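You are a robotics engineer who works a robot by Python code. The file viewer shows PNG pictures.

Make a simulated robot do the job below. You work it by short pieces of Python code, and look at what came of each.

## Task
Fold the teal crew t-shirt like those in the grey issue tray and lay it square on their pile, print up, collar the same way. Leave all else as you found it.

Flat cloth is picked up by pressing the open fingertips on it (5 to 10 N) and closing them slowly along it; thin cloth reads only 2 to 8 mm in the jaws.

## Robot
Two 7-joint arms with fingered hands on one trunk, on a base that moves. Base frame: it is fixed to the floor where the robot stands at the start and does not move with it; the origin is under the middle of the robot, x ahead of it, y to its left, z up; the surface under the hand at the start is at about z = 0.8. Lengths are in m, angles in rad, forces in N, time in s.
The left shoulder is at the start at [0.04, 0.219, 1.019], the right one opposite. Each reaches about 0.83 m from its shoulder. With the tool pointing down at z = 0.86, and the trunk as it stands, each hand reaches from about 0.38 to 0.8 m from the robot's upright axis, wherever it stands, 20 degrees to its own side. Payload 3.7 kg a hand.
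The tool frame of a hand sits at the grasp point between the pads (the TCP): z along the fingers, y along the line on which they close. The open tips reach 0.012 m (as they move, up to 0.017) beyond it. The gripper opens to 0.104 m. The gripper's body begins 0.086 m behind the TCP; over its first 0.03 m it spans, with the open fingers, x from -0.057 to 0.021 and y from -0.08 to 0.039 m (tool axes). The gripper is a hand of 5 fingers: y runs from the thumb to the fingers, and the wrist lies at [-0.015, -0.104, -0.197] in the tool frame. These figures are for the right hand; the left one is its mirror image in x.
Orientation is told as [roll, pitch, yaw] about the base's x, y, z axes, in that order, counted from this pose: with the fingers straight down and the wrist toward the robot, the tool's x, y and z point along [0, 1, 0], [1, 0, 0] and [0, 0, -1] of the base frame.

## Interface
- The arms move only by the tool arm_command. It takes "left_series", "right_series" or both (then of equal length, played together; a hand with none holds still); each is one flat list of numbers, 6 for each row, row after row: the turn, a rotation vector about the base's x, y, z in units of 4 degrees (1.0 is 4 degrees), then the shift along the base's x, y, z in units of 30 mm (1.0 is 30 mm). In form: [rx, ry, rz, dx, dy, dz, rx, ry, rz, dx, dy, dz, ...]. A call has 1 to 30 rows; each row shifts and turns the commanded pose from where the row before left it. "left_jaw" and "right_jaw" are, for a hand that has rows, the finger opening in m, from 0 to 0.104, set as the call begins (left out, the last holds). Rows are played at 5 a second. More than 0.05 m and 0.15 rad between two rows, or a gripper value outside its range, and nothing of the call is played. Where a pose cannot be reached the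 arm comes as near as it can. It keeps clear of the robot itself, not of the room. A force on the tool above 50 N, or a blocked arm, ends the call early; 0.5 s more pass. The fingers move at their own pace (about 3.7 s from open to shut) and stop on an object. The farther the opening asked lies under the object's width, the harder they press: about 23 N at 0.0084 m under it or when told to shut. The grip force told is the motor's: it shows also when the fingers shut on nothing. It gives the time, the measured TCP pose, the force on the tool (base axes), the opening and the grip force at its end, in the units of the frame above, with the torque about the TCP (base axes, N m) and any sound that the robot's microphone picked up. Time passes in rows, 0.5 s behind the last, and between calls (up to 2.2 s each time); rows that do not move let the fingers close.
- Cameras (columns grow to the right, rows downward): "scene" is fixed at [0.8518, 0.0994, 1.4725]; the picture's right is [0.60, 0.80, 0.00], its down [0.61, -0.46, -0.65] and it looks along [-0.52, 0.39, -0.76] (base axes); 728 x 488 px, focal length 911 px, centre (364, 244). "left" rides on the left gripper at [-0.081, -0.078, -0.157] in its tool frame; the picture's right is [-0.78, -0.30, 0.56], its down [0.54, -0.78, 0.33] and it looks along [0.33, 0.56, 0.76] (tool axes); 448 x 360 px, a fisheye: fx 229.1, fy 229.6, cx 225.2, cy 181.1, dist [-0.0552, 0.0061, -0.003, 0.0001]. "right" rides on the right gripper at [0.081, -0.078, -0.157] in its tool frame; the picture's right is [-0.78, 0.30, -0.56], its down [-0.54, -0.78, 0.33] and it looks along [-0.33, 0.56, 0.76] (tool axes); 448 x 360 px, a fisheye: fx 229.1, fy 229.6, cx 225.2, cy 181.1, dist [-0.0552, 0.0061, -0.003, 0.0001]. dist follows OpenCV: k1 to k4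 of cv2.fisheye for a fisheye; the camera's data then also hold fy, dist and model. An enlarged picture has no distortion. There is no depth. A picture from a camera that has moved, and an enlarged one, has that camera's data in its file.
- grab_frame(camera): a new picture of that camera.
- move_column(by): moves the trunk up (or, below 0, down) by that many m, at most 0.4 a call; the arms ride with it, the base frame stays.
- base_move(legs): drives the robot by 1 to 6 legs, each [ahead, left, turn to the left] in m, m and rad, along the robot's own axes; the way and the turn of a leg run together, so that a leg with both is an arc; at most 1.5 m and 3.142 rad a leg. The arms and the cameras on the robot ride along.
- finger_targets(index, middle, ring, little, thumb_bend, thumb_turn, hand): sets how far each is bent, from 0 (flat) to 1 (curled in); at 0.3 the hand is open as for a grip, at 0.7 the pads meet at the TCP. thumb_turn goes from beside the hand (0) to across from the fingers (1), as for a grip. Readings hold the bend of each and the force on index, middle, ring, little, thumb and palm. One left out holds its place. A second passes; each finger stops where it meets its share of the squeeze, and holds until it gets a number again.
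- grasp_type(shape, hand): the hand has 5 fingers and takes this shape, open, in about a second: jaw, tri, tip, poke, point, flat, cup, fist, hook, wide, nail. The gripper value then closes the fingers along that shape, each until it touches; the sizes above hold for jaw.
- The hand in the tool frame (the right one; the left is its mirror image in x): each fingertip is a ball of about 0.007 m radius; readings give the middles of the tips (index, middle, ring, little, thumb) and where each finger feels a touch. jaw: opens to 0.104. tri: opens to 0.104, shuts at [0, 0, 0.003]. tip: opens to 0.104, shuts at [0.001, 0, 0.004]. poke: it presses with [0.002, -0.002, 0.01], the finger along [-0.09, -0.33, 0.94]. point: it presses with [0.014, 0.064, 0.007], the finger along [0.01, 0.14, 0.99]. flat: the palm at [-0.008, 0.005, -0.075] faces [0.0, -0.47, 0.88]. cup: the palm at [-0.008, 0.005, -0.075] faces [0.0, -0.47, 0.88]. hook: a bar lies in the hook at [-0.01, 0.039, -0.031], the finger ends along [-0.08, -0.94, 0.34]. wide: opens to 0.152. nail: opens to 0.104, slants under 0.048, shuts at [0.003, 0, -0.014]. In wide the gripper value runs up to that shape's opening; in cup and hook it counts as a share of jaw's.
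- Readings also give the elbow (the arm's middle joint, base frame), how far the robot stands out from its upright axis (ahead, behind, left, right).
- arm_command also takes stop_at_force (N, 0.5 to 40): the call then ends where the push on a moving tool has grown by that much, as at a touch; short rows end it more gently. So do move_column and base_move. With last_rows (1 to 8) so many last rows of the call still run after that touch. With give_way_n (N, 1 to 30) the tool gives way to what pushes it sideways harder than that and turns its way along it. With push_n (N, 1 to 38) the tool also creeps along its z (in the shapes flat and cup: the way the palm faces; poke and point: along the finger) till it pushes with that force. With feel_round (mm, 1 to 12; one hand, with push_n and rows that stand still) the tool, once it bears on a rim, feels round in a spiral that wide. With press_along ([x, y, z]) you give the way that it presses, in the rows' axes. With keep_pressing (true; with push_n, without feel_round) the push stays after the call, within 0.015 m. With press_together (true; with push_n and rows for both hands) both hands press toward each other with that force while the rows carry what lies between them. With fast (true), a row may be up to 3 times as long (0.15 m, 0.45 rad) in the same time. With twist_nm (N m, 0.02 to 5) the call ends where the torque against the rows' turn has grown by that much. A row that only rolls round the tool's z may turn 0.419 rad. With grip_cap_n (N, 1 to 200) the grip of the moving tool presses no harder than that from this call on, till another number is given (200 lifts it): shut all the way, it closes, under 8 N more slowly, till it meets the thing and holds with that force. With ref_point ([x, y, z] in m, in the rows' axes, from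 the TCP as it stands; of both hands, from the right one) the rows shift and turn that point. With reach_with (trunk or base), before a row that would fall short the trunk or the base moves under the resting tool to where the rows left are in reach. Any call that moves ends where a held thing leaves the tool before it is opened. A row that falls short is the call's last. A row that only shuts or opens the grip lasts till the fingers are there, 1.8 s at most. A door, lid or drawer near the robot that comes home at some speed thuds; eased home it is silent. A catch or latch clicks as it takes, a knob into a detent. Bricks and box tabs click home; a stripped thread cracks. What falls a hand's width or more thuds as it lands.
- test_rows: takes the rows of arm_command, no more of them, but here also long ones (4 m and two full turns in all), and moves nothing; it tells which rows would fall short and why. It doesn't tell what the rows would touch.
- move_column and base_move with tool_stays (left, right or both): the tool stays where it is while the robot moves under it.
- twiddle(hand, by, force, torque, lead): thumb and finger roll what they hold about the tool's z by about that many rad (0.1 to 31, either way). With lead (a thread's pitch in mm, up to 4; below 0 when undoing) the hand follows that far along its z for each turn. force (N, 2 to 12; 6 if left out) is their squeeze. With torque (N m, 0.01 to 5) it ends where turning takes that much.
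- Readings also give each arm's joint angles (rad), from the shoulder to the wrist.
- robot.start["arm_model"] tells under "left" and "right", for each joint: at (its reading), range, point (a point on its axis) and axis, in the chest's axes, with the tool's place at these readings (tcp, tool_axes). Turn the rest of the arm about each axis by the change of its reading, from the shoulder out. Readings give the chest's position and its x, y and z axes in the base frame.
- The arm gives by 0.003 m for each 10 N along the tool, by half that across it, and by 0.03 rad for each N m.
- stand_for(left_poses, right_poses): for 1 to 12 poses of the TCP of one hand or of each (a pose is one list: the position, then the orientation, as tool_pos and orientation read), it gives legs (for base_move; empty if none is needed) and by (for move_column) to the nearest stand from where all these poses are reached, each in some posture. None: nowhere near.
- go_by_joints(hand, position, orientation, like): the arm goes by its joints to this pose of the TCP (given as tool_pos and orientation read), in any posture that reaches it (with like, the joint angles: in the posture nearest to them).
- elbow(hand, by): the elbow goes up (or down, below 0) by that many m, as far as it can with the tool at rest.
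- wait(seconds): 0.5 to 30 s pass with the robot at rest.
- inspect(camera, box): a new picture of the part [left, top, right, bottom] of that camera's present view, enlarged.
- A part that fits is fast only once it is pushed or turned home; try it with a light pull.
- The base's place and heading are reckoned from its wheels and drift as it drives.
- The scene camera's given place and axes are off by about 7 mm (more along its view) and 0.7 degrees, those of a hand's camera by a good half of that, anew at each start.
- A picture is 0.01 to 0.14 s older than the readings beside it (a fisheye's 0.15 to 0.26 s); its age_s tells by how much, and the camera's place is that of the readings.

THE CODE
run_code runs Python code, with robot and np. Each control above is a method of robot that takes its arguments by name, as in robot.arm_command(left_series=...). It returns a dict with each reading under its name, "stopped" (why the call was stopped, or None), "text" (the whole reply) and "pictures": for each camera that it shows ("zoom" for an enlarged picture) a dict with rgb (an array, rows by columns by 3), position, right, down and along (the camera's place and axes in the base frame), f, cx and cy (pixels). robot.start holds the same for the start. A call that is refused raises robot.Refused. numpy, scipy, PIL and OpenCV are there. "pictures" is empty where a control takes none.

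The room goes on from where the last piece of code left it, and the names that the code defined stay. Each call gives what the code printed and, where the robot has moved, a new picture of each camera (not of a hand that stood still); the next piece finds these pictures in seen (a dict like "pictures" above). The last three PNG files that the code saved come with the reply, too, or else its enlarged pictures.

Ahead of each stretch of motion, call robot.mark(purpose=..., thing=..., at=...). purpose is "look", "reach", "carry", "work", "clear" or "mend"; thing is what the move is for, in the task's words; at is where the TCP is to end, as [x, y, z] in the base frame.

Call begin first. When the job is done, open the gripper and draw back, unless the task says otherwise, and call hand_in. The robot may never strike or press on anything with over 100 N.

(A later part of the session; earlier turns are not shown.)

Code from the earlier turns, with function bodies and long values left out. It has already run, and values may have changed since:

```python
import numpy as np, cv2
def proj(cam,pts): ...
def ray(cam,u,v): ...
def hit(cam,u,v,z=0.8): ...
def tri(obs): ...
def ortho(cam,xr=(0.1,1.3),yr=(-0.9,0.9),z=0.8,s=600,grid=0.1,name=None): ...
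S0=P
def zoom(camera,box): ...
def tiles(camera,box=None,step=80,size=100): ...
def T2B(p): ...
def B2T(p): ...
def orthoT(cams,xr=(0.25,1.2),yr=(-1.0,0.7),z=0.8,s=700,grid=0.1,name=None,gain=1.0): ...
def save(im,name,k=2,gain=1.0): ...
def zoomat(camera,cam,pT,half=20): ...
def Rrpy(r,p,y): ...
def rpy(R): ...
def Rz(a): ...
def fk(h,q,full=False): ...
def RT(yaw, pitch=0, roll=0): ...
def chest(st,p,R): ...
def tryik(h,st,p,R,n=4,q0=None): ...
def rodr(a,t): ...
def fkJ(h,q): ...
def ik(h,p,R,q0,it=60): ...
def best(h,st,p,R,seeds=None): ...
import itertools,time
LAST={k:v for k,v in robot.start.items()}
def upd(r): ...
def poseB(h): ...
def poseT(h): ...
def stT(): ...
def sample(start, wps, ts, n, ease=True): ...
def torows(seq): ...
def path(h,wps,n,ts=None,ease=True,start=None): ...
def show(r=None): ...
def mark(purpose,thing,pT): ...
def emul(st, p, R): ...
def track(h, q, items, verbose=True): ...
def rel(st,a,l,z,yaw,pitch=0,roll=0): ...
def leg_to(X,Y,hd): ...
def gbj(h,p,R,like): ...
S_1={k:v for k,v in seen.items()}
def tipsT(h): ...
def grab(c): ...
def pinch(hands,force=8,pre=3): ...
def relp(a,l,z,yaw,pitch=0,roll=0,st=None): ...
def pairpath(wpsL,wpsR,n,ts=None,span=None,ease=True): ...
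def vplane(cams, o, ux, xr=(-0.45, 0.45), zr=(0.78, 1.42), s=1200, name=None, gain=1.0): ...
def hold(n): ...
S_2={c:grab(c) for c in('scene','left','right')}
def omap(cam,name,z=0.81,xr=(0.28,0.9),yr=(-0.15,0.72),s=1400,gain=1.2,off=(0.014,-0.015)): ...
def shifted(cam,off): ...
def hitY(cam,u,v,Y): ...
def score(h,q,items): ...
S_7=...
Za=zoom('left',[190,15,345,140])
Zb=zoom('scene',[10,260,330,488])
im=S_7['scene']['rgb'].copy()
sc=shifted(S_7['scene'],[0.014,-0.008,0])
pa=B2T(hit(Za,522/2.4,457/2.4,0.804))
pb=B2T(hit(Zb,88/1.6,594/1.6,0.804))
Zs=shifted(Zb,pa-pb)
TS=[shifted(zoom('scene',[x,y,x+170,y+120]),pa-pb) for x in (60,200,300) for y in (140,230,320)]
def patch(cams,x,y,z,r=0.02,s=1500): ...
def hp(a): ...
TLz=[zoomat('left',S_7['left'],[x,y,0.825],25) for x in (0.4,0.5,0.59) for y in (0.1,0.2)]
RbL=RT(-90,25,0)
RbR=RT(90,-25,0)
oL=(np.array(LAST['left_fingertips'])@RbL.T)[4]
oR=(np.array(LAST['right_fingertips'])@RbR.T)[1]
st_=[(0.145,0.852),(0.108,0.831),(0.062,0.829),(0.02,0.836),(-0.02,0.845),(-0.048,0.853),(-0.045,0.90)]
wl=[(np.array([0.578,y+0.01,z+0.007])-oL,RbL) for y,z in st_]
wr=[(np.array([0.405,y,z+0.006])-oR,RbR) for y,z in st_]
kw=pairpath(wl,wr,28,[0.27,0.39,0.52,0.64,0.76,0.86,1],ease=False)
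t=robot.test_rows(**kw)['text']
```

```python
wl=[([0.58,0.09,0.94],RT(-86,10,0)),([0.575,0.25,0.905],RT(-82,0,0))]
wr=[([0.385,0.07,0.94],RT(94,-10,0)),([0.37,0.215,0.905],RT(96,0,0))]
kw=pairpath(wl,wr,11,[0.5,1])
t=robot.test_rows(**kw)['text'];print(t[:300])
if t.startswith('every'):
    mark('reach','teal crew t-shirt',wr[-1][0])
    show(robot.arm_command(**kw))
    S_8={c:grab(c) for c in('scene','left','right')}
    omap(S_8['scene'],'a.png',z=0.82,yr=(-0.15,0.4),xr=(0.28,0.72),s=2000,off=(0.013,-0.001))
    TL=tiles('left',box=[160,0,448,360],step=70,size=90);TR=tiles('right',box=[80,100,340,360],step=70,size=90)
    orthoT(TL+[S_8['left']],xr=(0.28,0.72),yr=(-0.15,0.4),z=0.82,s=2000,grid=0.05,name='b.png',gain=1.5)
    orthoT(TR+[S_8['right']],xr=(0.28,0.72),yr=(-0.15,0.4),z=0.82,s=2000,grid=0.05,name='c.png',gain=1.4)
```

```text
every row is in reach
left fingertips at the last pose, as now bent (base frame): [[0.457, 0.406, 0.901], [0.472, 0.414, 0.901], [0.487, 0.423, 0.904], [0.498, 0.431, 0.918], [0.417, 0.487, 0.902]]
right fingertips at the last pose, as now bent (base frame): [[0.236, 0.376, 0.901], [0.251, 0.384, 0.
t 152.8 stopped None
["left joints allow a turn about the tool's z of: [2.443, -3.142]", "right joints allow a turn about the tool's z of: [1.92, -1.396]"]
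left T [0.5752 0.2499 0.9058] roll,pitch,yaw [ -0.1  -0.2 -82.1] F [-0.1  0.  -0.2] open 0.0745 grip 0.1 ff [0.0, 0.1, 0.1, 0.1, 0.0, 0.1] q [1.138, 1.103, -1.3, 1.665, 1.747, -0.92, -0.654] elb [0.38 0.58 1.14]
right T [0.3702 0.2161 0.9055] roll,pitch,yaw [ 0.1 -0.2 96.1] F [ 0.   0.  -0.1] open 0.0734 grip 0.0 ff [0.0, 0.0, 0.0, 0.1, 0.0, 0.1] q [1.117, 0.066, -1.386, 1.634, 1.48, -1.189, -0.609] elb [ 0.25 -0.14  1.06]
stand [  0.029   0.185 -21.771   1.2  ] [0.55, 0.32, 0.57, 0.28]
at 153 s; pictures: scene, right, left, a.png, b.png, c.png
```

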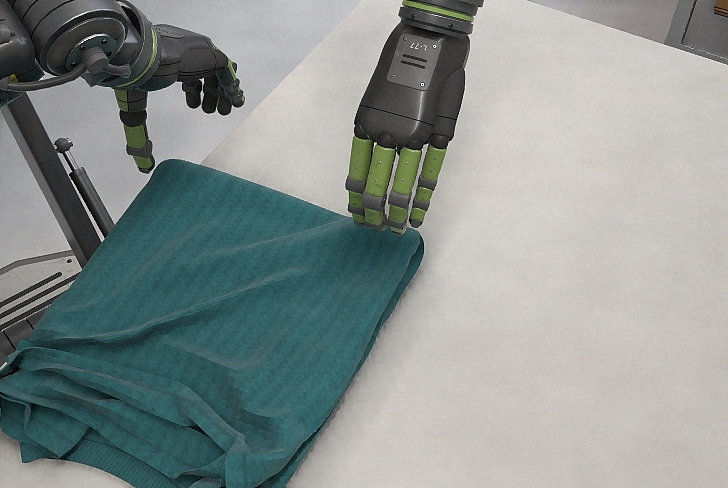

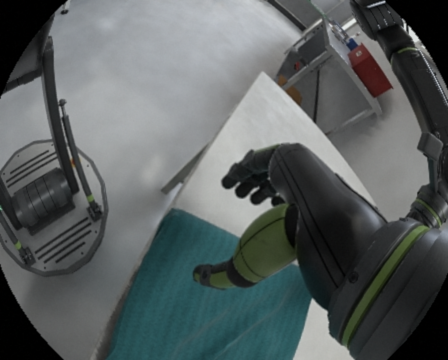

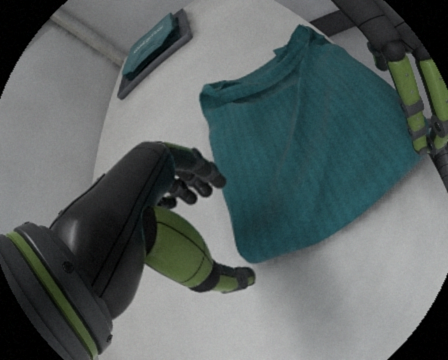

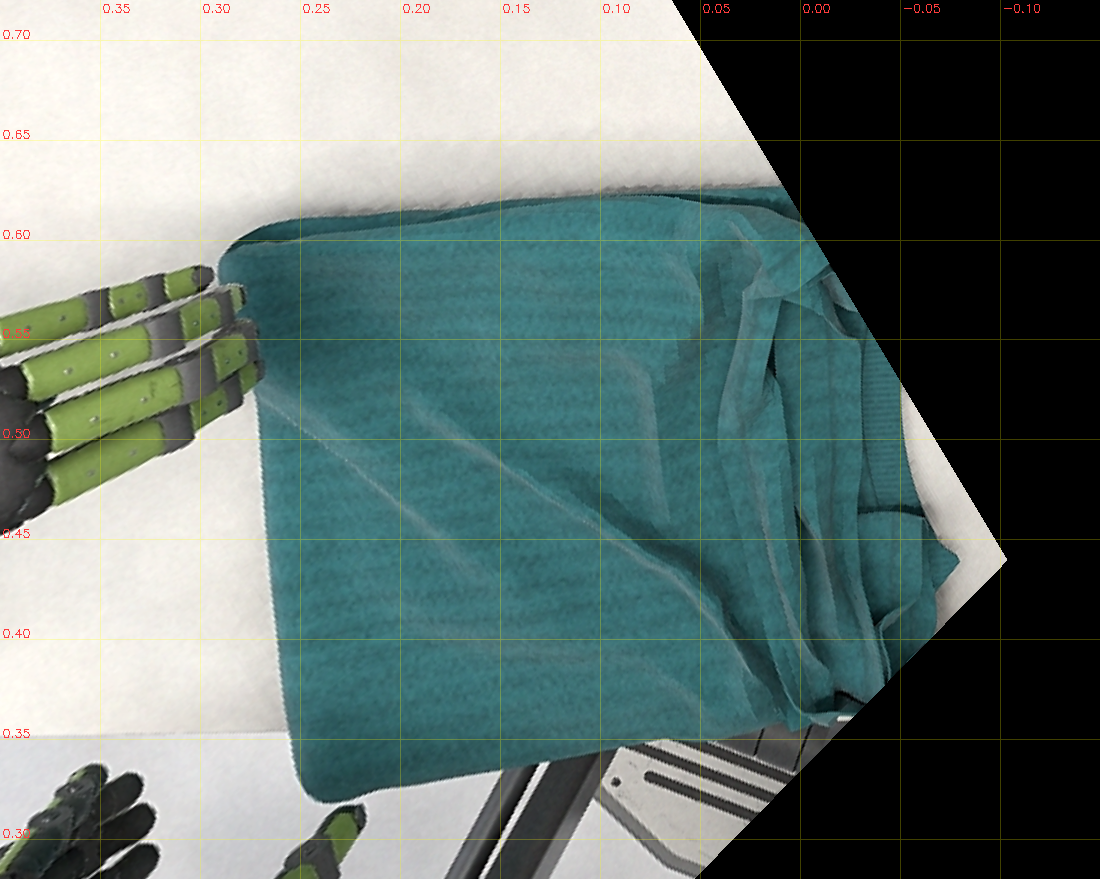

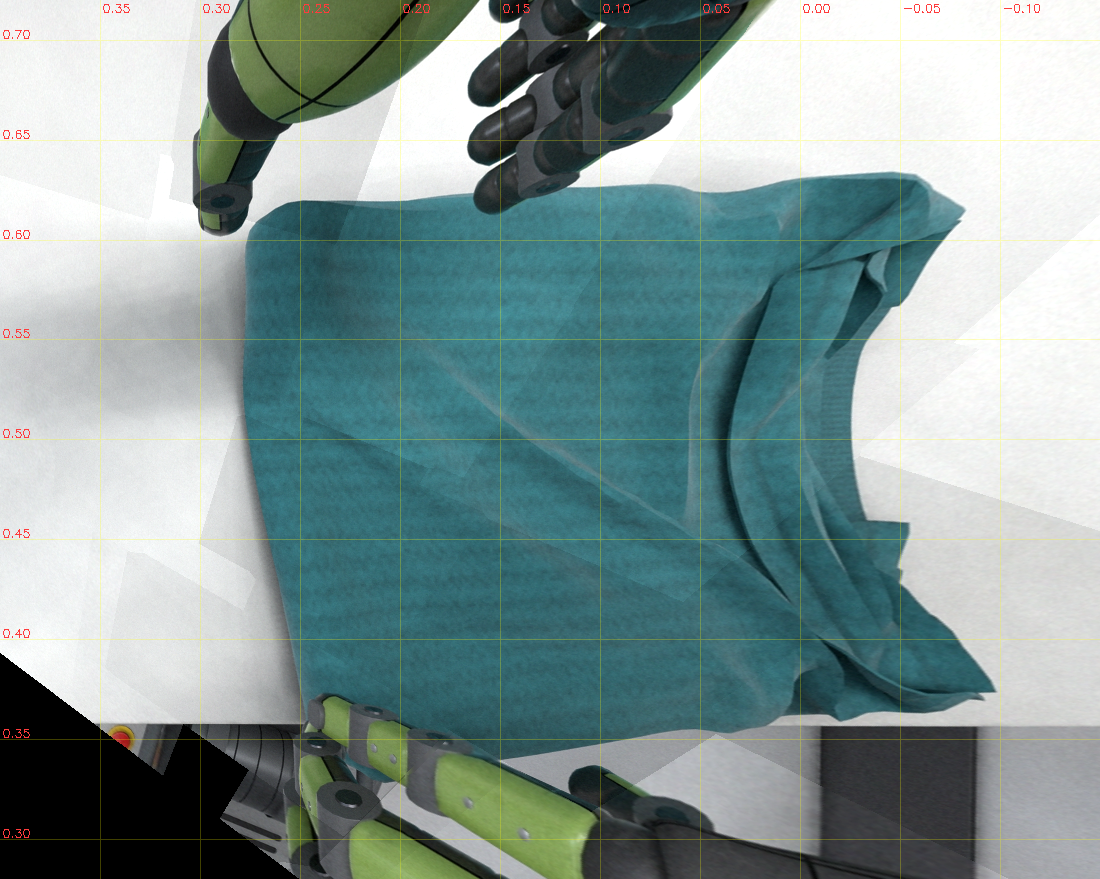

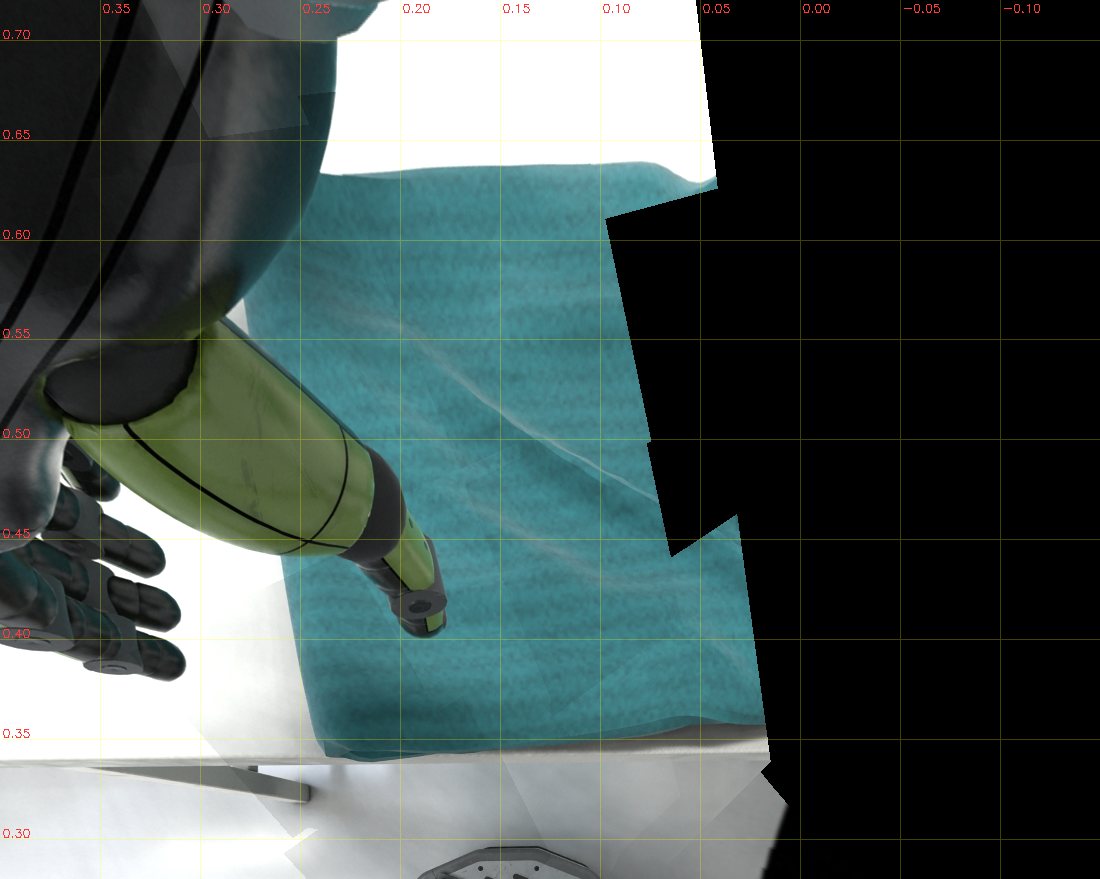

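```python
RL=RT(-87,35,0);RR=RT(100,-35,0)
oL=(np.array(LAST['left_fingertips'])@RL.T);oR=(np.array(LAST['right_fingertips'])@RR.T)
tL=np.array([0.581,0.279,0.8105]);tR=np.array([0.366,0.248,0.8115])
gL=tL-oL[4];gR=tR-(oR[0]*0.85+oR[1]*0.15);print(gL,gR,(gL+oL).round(3),(gR+oR).round(3))
kw=pairpath([(gL+[0,0.016,0.04],RT(-86,28,0)),(gL+[0,0.013,0.003],RL),(gL,RL)],[(gR+[-0.002,0.016,0.04],RT(99,-28,0)),(gR+[-0.002,0.013,0.003],RR),(gR,RR)],14,[0.45,0.78,1])
t=robot.test_rows(**kw)['text'];print(t[:300])
if t.startswith('every'):
    mark('reach','teal crew t-shirt',gR)
    show(robot.arm_command(**kw))
    print(tipsT('left').round(3),tipsT('right').round(3))
    save(zoom('left',[170,140,330,320]),'a.png',1.8,1.7);save(zoom('right',[130,140,290,320]),'b.png',1.8,1.4);save(zoom('scene',[330,150,500,330]),'c.png',1.4,1.4)
```

```text
[0.58233725 0.2439301  0.83971051] [0.3753321  0.21494278 0.84074642] [[0.578 0.204 0.862]
 [0.595 0.205 0.862]
 [0.612 0.208 0.864]
 [0.625 0.218 0.876]
 [0.581 0.279 0.81 ]] [[0.363 0.248 0.811]
 [0.38  0.251 0.812]
 [0.396 0.256 0.815]
 [0.41  0.268 0.826]
 [0.382 0.177 0.864]]
every row is in reach
left fingertips at the last pose, as now bent (base frame): [[0.46, 0.406, 0.861], [0.475, 0.414, 0.861], [0.49, 0.422, 0.864], [0.499, 0.436, 0.875], [0.434, 0.476, 0.811]]
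right fingertips at the last pose, as now bent (base frame): [[0.244, 0.366, 0.811], [0.258, 0.375, 0.81
t 156.2 stopped None
["left joints allow a turn about the tool's z of: [1.92, -0.873]", "right joints allow a turn about the tool's z of: [1.396, -0.175]"]
left T [0.5826 0.2442 0.8388] roll,pitch,yaw [ -0.1 -34.5 -86.6] F [-0.1  1.6 -1. ] open 0.0745 grip 0.2 ff [0.1, 0.0, 0.1, 0.0, 0.1, 0.0] q [0.508, 0.953, -0.771, 1.279, 2.471, -0.923, -1.702] elb [0.34 0.57 1.04]
right T [0.3749 0.2154 0.84  ] roll,pitch,yaw [ -0.1  34.9 100. ] F [-0.1  0.4  0.1] open 0.0734 grip 0.0 ff [0.0, 0.0, 0.0, 0.0, 0.0, 0.0] q [1.147, -0.291, -1.62, 1.332, 1.173, -1.513, -0.489] elb [ 0.27 -0.03  1.08]
stand [  0.029   0.185 -21.771   1.201] [0.56, 0.32, 0.55, 0.28]
[[0.578 0.204 0.861]
 [0.596 0.205 0.861]
 [0.612 0.208 0.863]
 [0.626 0.218 0.874]
 [0.581 0.28  0.81 ]] [[0.363 0.248 0.811]
 [0.38  0.251 0.811]
 [0.396 0.256 0.814]
 [0.409 0.269 0.825]
 [0.381 0.177 0.864]]
at 156 s; pictures: scene, right, left, a.png, b.png, c.png
```

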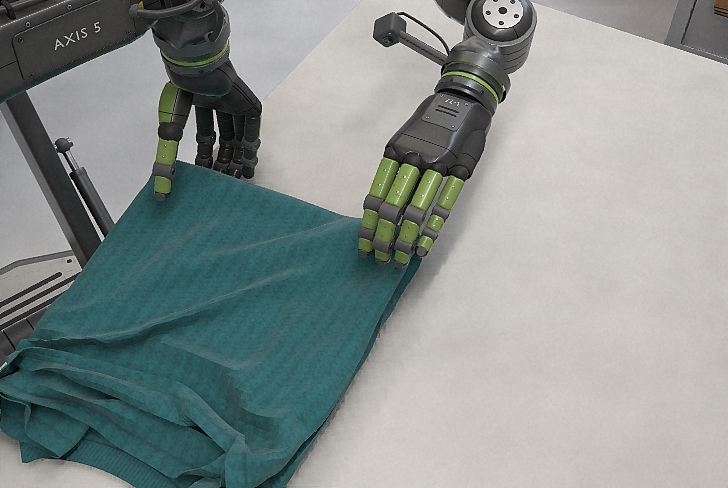

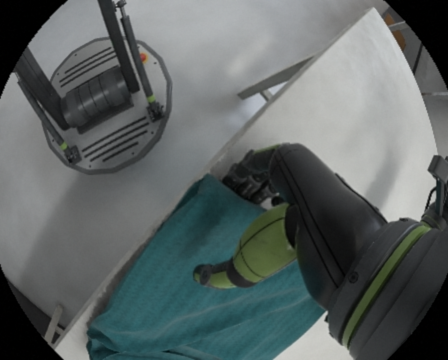

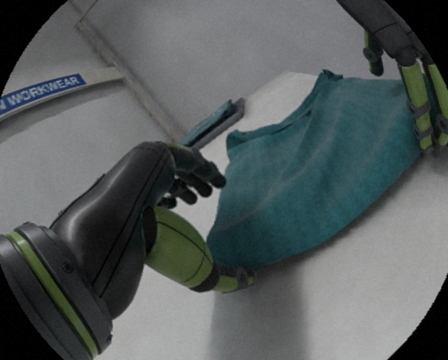

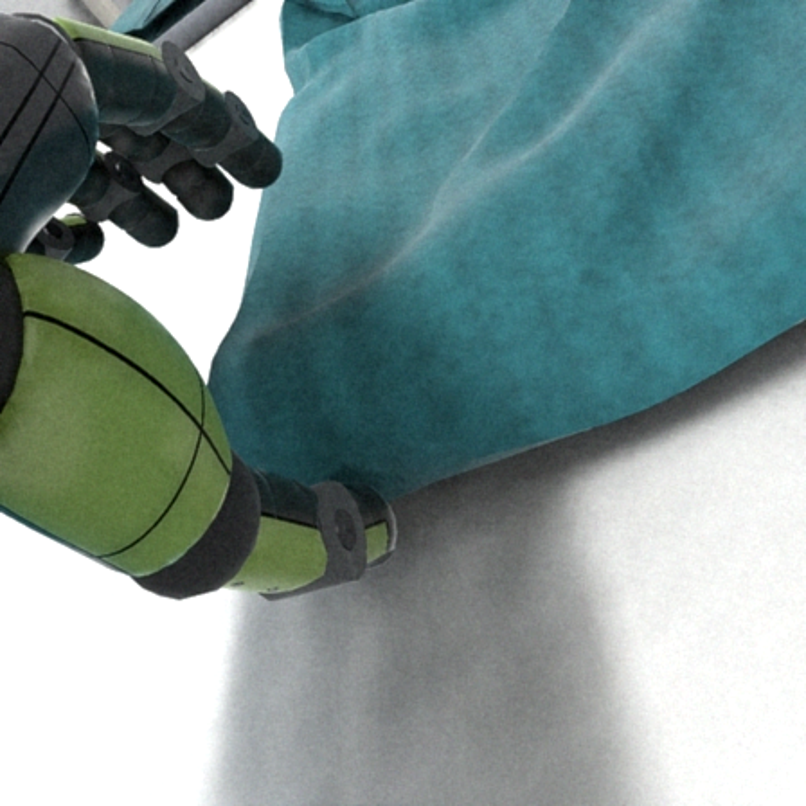

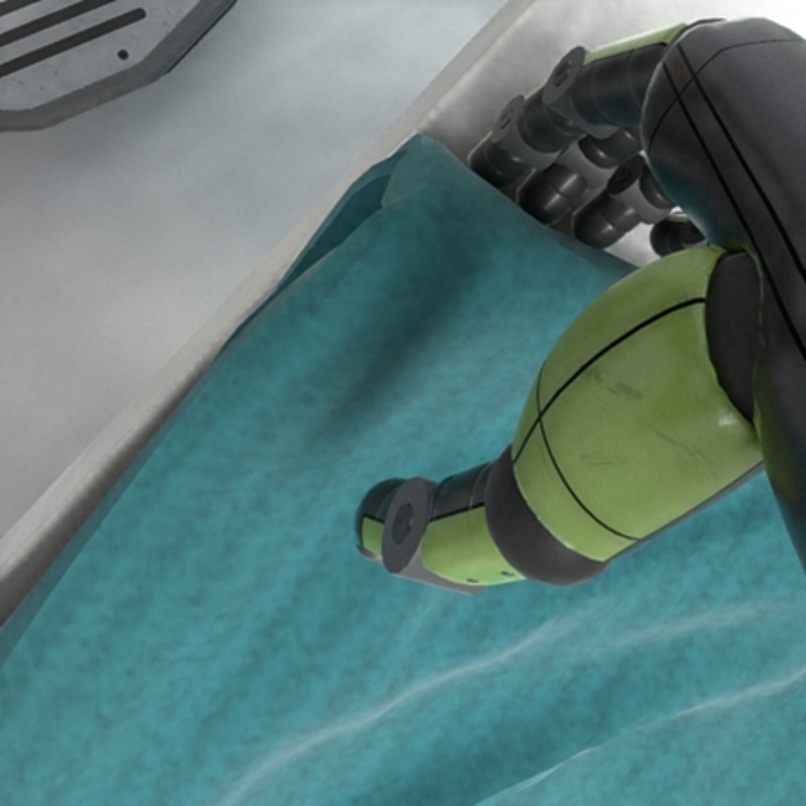

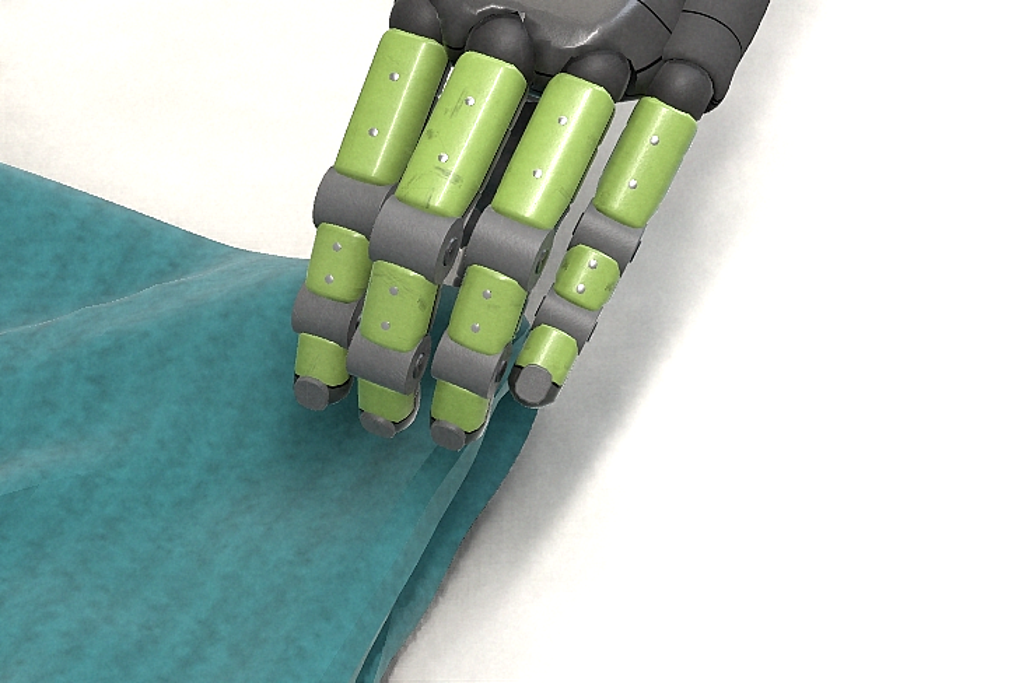

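```python
pl,Rl=poseT('left');pr,Rr=poseT('right')
dL=np.array([-0.001,0.020,-0.0135]);dR=np.array([-0.0035,0.020,-0.0135])
kw=pairpath([(pl+dL*0.02,Rl),(pl+dL,Rl),(pl+dL,Rl)],[(pr+dR*0.02,Rr),(pr+dR,Rr),(pr+dR,Rr)],18,[0.08,0.8,1],ease=False)
mark('work','teal crew t-shirt',pr+dR)
show(robot.arm_command(left_jaw=0.0,right_jaw=0.0,**kw))
print(tipsT('left').round(3),tipsT('right').round(3))
save(zoom('left',[170,140,330,320]),'a.png',1.8,1.7);save(zoom('right',[130,140,290,320]),'b.png',1.8,1.4);save(zoom('scene',[330,150,500,330]),'c.png',1.4,1.4)
```

```text
t 163.2 stopped None
["left joints allow a turn about the tool's z of: [1.745, -1.222]", "right joints allow a turn about the tool's z of: [1.222, 0.0]"]
left T [0.5815 0.2639 0.8261] roll,pitch,yaw [ -0.1 -34.6 -86.5] F [0.1 0.6 1.3] open 0.0 grip 23.1 ff [0.0, 0.1, 0.1, 0.1, 0.0, 0.0] q [0.471, 0.951, -0.742, 1.223, 2.492, -0.976, -1.758] elb [0.33 0.57 1.03]
right T [0.3717 0.236  0.8273] roll,pitch,yaw [ -0.1  34.9 100. ] F [-0.  -0.1  0.4] open 0.0 grip 22.9 ff [0.0, 0.0, 0.0, 0.0, 0.0, 0.1] q [1.07, -0.351, -1.597, 1.257, 1.093, -1.531, -0.51] elb [ 0.27 -0.01  1.06]
stand [  0.029   0.185 -21.771   1.201] [0.55, 0.32, 0.55, 0.28]
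[[0.575 0.257 0.824]
 [0.591 0.258 0.824]
 [0.608 0.266 0.827]
 [0.625 0.24  0.859]
 [0.58  0.273 0.815]] [[0.366 0.236 0.82 ]
 [0.381 0.24  0.821]
 [0.399 0.241 0.826]
 [0.413 0.251 0.836]
 [0.374 0.223 0.831]]
at 163 s; pictures: scene, right, left, a.png, b.png, c.png
```

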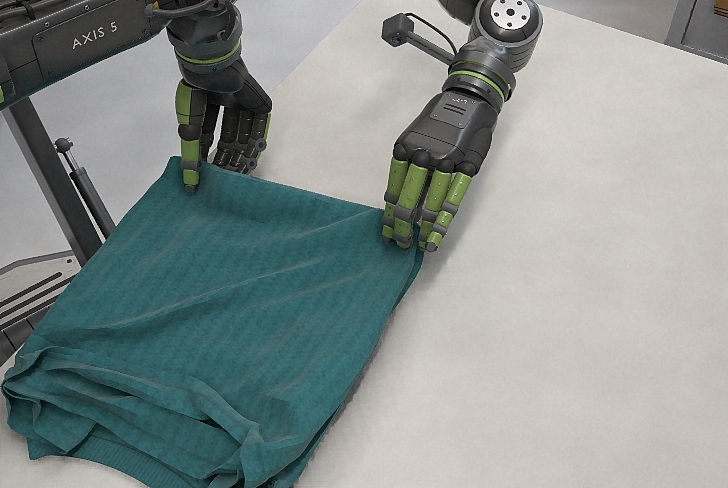

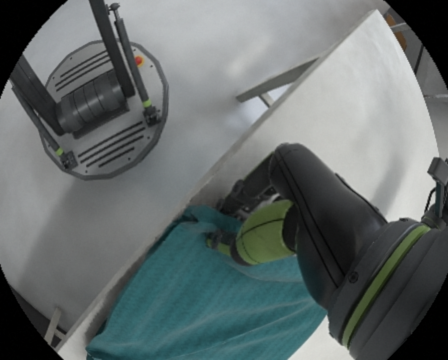

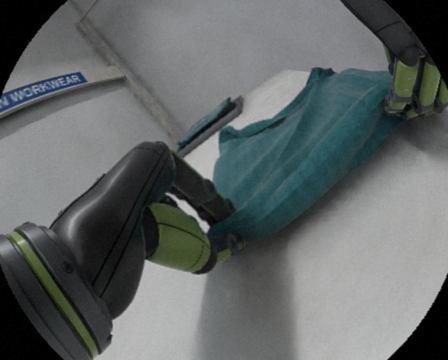

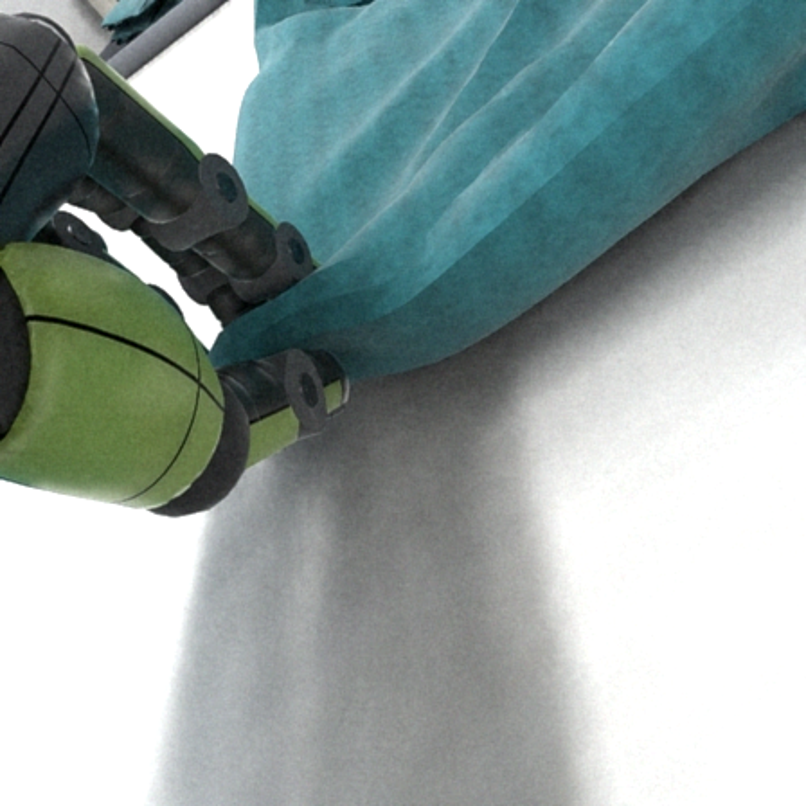

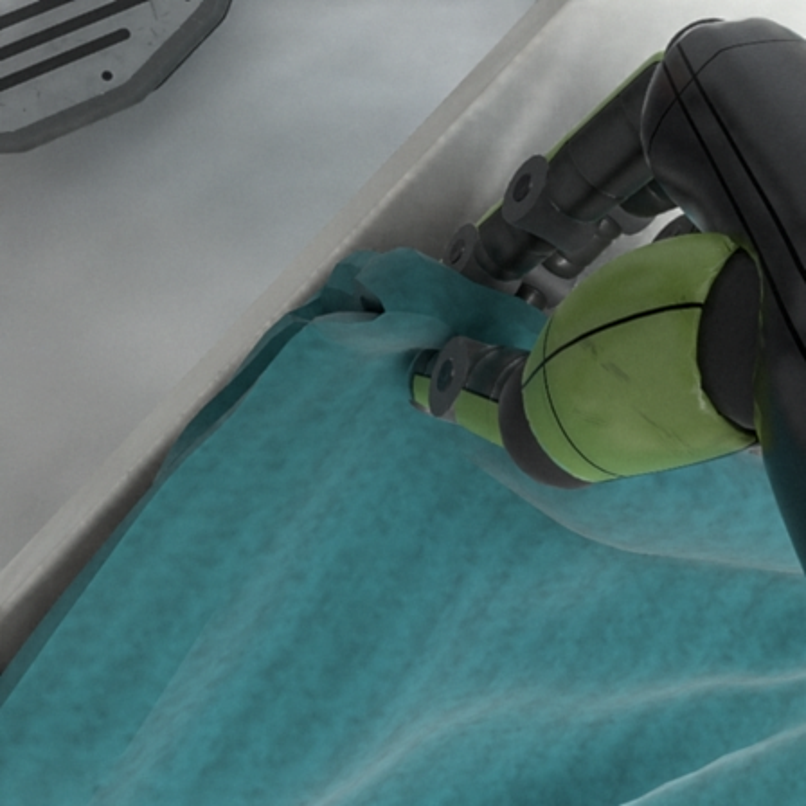

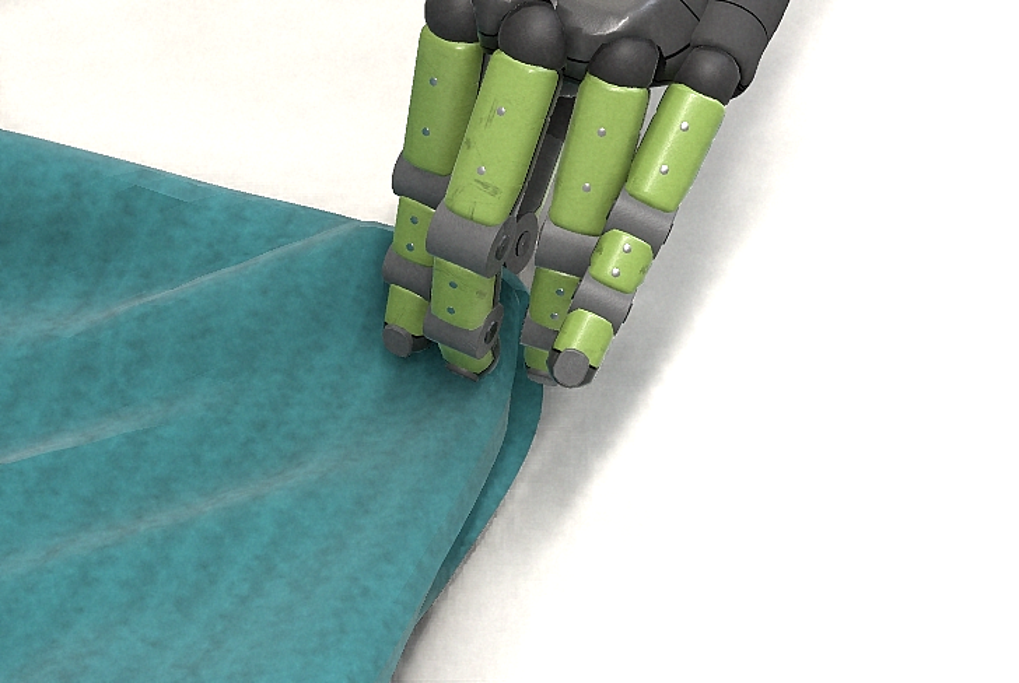

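```python
gl=grab('left');gr=grab('right')
for nm,c in [('now',gl),('S8',S_8['left']),('S2r',S_2['right']),('S1r',S_1['right']),('S0l',S0['left'])]:
    print(nm,proj(c,S0['scene']['position']).round(0),proj(c,S0['scene']['position']-[0,0,0.1]).round(0))
z=zoom('left',[60,0,260,120]);im=z['rgb'].copy();u,v=proj(z,S0['scene']['position']);print(u,v);cv2.circle(im,(int(u),int(v)),10,(255,0,0),1);save(im,'a.png',2,1.5)
z2=zoom('right',[10,280,120,360]);save(z2,'b.png',2,1.6)
for uv in [(60,306),(48,340)]: print(B2T(hit(gr,*uv,z=0.0)).round(3))
```

```text
now [75. 29.] [87. 43.]
S8 [-1000. -1000.] [ 7. 15.]
S2r [-1000. -1000.] [-1000. -1000.]
S1r [-1000. -1000.] [-1000. -1000.]
S0l [-1000. -1000.] [-1000. -1000.]
209.15986915794275 206.81606283624507
[ 0.42 -0.91  0.  ]
[ 0.486 -1.435  0.   ]
at 163 s; pictures: a.png, b.png
```

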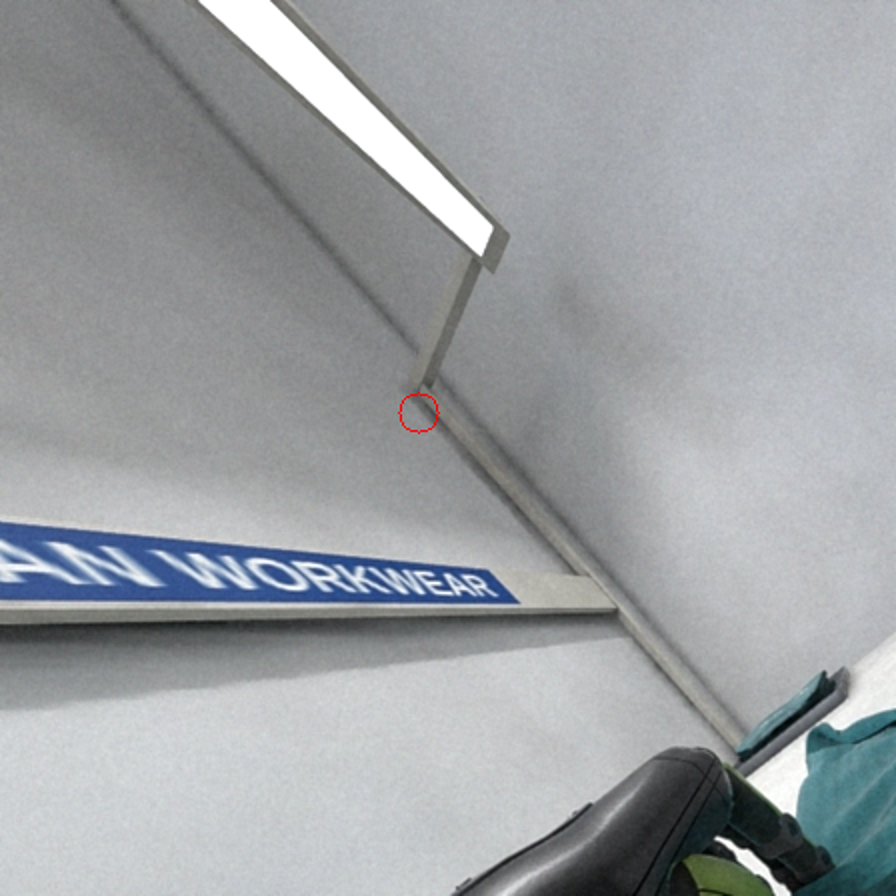

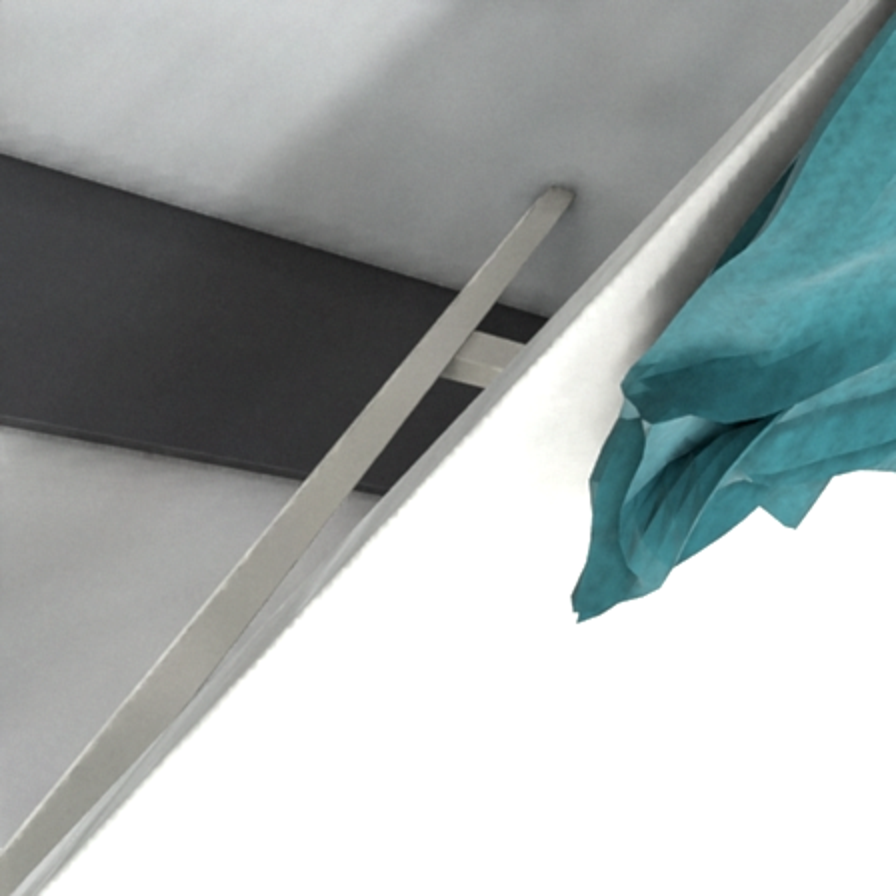

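```python
pl,Rl=poseT('left');pr,Rr=poseT('right');SP=np.linalg.norm(pl-pr);print(SP)
wl=[(pl+[0.006,0,0.05],RT(-88,26,0)),([0.622,0.245,1.02],RT(-91,6,4))]
wr=[(pr+[0.006,0.004,0.05],RT(98,-26,0)),([0.409,0.245,1.02],RT(93,-5,-4))]
kw=pairpath(wl,wr,12,[0.3,1],span=SP+0.002)
t=robot.test_rows(**kw)['text'];print(t[:300])
if t.startswith('every'):
    mark('carry','teal crew t-shirt',wr[-1][0])
    show(robot.arm_command(**kw))
    save(zoom('left',[170,40,448,360]),'a.png',2,1.8)
```

```text
0.21169435514439214
every row is in reach
left fingertips at the last pose, as now bent (base frame): [[0.481, 0.454, 1.015], [0.496, 0.459, 1.016], [0.511, 0.47, 1.022], [0.539, 0.439, 1.039], [0.48, 0.474, 1.014]]
right fingertips at the last pose, as now bent (base frame): [[0.28, 0.381, 1.014], [0.294, 0.388, 1.016
t 165.9 stopped None
["left joints allow a turn about the tool's z of: [2.094, -3.665]", "right joints allow a turn about the tool's z of: [1.92, -0.873]"]
left T [0.6226 0.245  1.0198] roll,pitch,yaw [  4.1  -6.3 -91.1] F [-0.5  0.3 -1. ] open 0.0 grip 22.4 ff [0.0, 0.0, 0.1, 0.0, 0.1, 0.0] q [1.199, 1.011, -0.995, 1.475, 1.862, -1.239, -0.88] elb [0.4  0.55 1.15]
right T [0.4085 0.2438 1.0192] roll,pitch,yaw [-4.   5.  92.9] F [-0.  -0.1 -0.7] open 0.0 grip 22.6 ff [0.1, 0.0, 0.0, 0.0, 0.0, 0.1] q [1.588, -0.065, -1.504, 1.525, 1.763, -1.1, -0.469] elb [ 0.29 -0.11  1.21]
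stand [  0.029   0.185 -21.771   1.2  ] [0.6, 0.32, 0.55, 0.27]
at 166 s; pictures: scene, right, left, a.png
```

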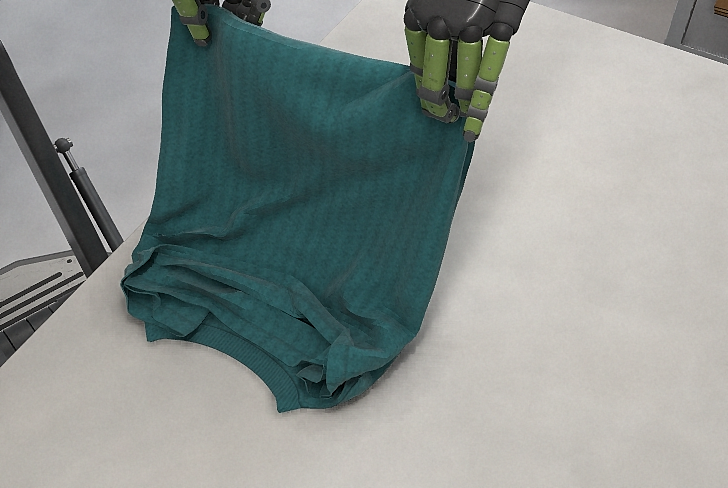

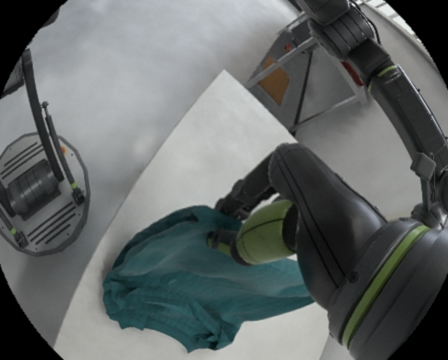

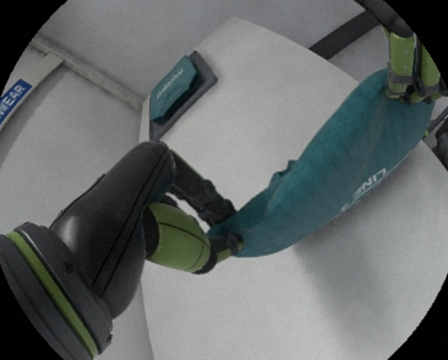

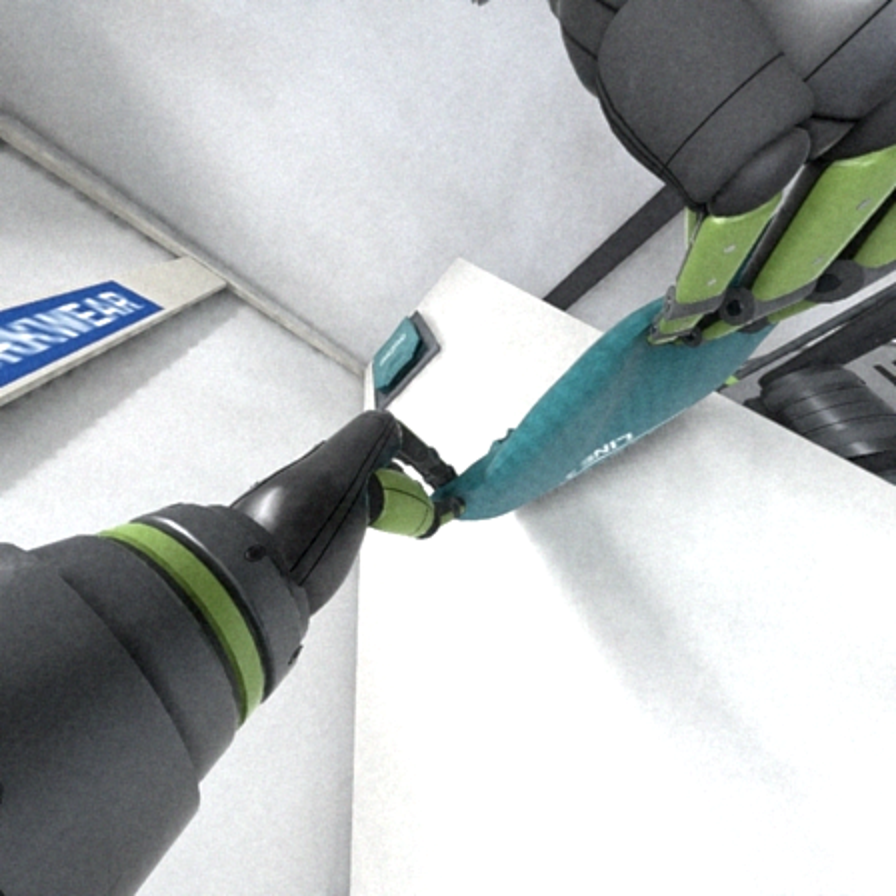

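```python
S_9={c:grab(c) for c in('scene','left','right')}
Tp=[zoomat('left',S_9['left'],[x,y,0.85],18) for x in (0.7,0.9) for y in (-0.47,-0.72)]
orthoT(Tp+[S_9['left']],xr=(0.55,1.05),yr=(-0.95,-0.3),z=0.86,s=1800,grid=0.05,name='a.png',gain=1.6)
qL=np.array(LAST['left_joint angles']);qR=np.array(LAST['right_joint angles'])
for Xr,Yr,hd,zc in itertools.product([0.24,0.28],[-0.53,-0.58],[-22,-28],[1.2]):
    st=(Xr,Yr,hd,zc)
    a=score('left',qL,[(st,[0.925,-0.41,1.24],RT(-90,0,12)),(st,[0.925,-0.6,1.06],RT(-90,-12,12)),(st,[0.925,-0.78,0.89],RT(-90,-28,12))])
    b=score('right',qR,[(st,[0.712,-0.41,1.24],RT(88,5,-10)),(st,[0.712,-0.6,1.06],RT(88,15,-10)),(st,[0.712,-0.78,0.89],RT(88,30,-8))])
    print(st,a[0],a[1][0],a[1][-1],'|',b[0],b[1][0],b[1][-1],b[2])
```

```text
(0.24, -0.53, -22, 1.2) -0.098 [ 1.94  0.72 -1.33  0.65  1.9  -1.67 -1.18] [ 1.42 -0.11 -1.7   0.38  1.62 -1.1  -0.81] | -0.012 [ 2.04 -0.38 -1.42  0.7   2.27 -1.22 -0.8 ] [ 1.13  0.4  -1.29  0.8   2.42 -1.35 -1.84] [ 0.41 -0.95  1.08]
(0.24, -0.53, -28, 1.2) -0.071 [ 1.96  0.92 -1.35  0.83  1.91 -1.67 -1.1 ] [ 1.41 -0.16 -1.66  0.05  1.68 -1.15 -0.99] | -0.121 [ 2.09 -0.38 -1.46  0.56  2.4  -1.25 -0.91] [ 1.18  0.17 -1.33  0.53  2.42 -1.46 -1.92] [ 0.42 -0.91  1.09]
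(0.24, -0.58, -22, 1.2) -0.064 [ 1.98  0.77 -1.39  0.58  1.94 -1.72 -1.28] [ 1.41 -0.2  -1.69  0.05  1.71 -1.16 -1.06] | -0.135 [ 2.09 -0.38 -1.46  0.53  2.35 -1.22 -0.83] [ 1.12  0.39 -1.33  0.95  2.42 -1.2  -1.77] [ 0.41 -1.    1.07]
(0.24, -0.58, -28, 1.2) -0.04 [ 2.02  0.98 -1.43  0.76  1.94 -1.72 -1.2 ] [ 1.42 -0.1  -1.7   0.05  1.73 -1.17 -1.05] | -0.253 [ 2.13 -0.38 -1.45  0.39  2.42 -1.26 -0.92] [ 1.16  0.19 -1.36  0.75  2.42 -1.29 -1.82] [ 0.41 -0.97  1.08]
(0.28, -0.53, -22, 1.2) -0.065 [ 1.91  0.88 -1.3   1.    1.93 -1.63 -0.99] [ 1.42 -0.16 -1.67  0.35  1.58 -1.14 -0.78] | 0.132 [ 2.05 -0.27 -1.4   1.01  2.22 -1.13 -0.63] [ 1.07  0.56 -1.3   1.08  2.42 -1.25 -1.78] [ 0.41 -0.98  1.07]
(0.28, -0.53, -28, 1.2) -0.038 [ 1.94  1.05 -1.3   1.12  1.92 -1.65 -0.94] [ 1.41 -0.2  -1.64  0.05  1.62 -1.17 -0.94] | -0.014 [ 2.1  -0.38 -1.43  0.87  2.34 -1.15 -0.75] [ 1.13  0.38 -1.34  0.92  2.42 -1.32 -1.82] [ 0.41 -0.96  1.07]
(0.28, -0.58, -22, 1.2) -0.029 [ 1.97  0.96 -1.38  0.96  1.98 -1.67 -1.09] [ 1.42 -0.22 -1.7   0.09  1.69 -1.16 -0.99] | -0.038 [ 2.12 -0.38 -1.45  0.83  2.31 -1.11 -0.66] [ 1.08  0.54 -1.36  1.21  2.42 -1.1  -1.72] [ 0.41 -1.03  1.07]
(0.28, -0.58, -28, 1.2) -0.005 [ 2.01  1.12 -1.37  1.07  1.95 -1.7  -1.04] [ 1.43 -0.08 -1.68  0.19  1.65 -1.17 -0.93] | -0.124 [ 2.17 -0.38 -1.48  0.73  2.44 -1.12 -0.77] [ 1.12  0.37 -1.39  1.06  2.42 -1.17 -1.75] [ 0.41 -1.01  1.07]
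at 167 s; pictures: a.png
```

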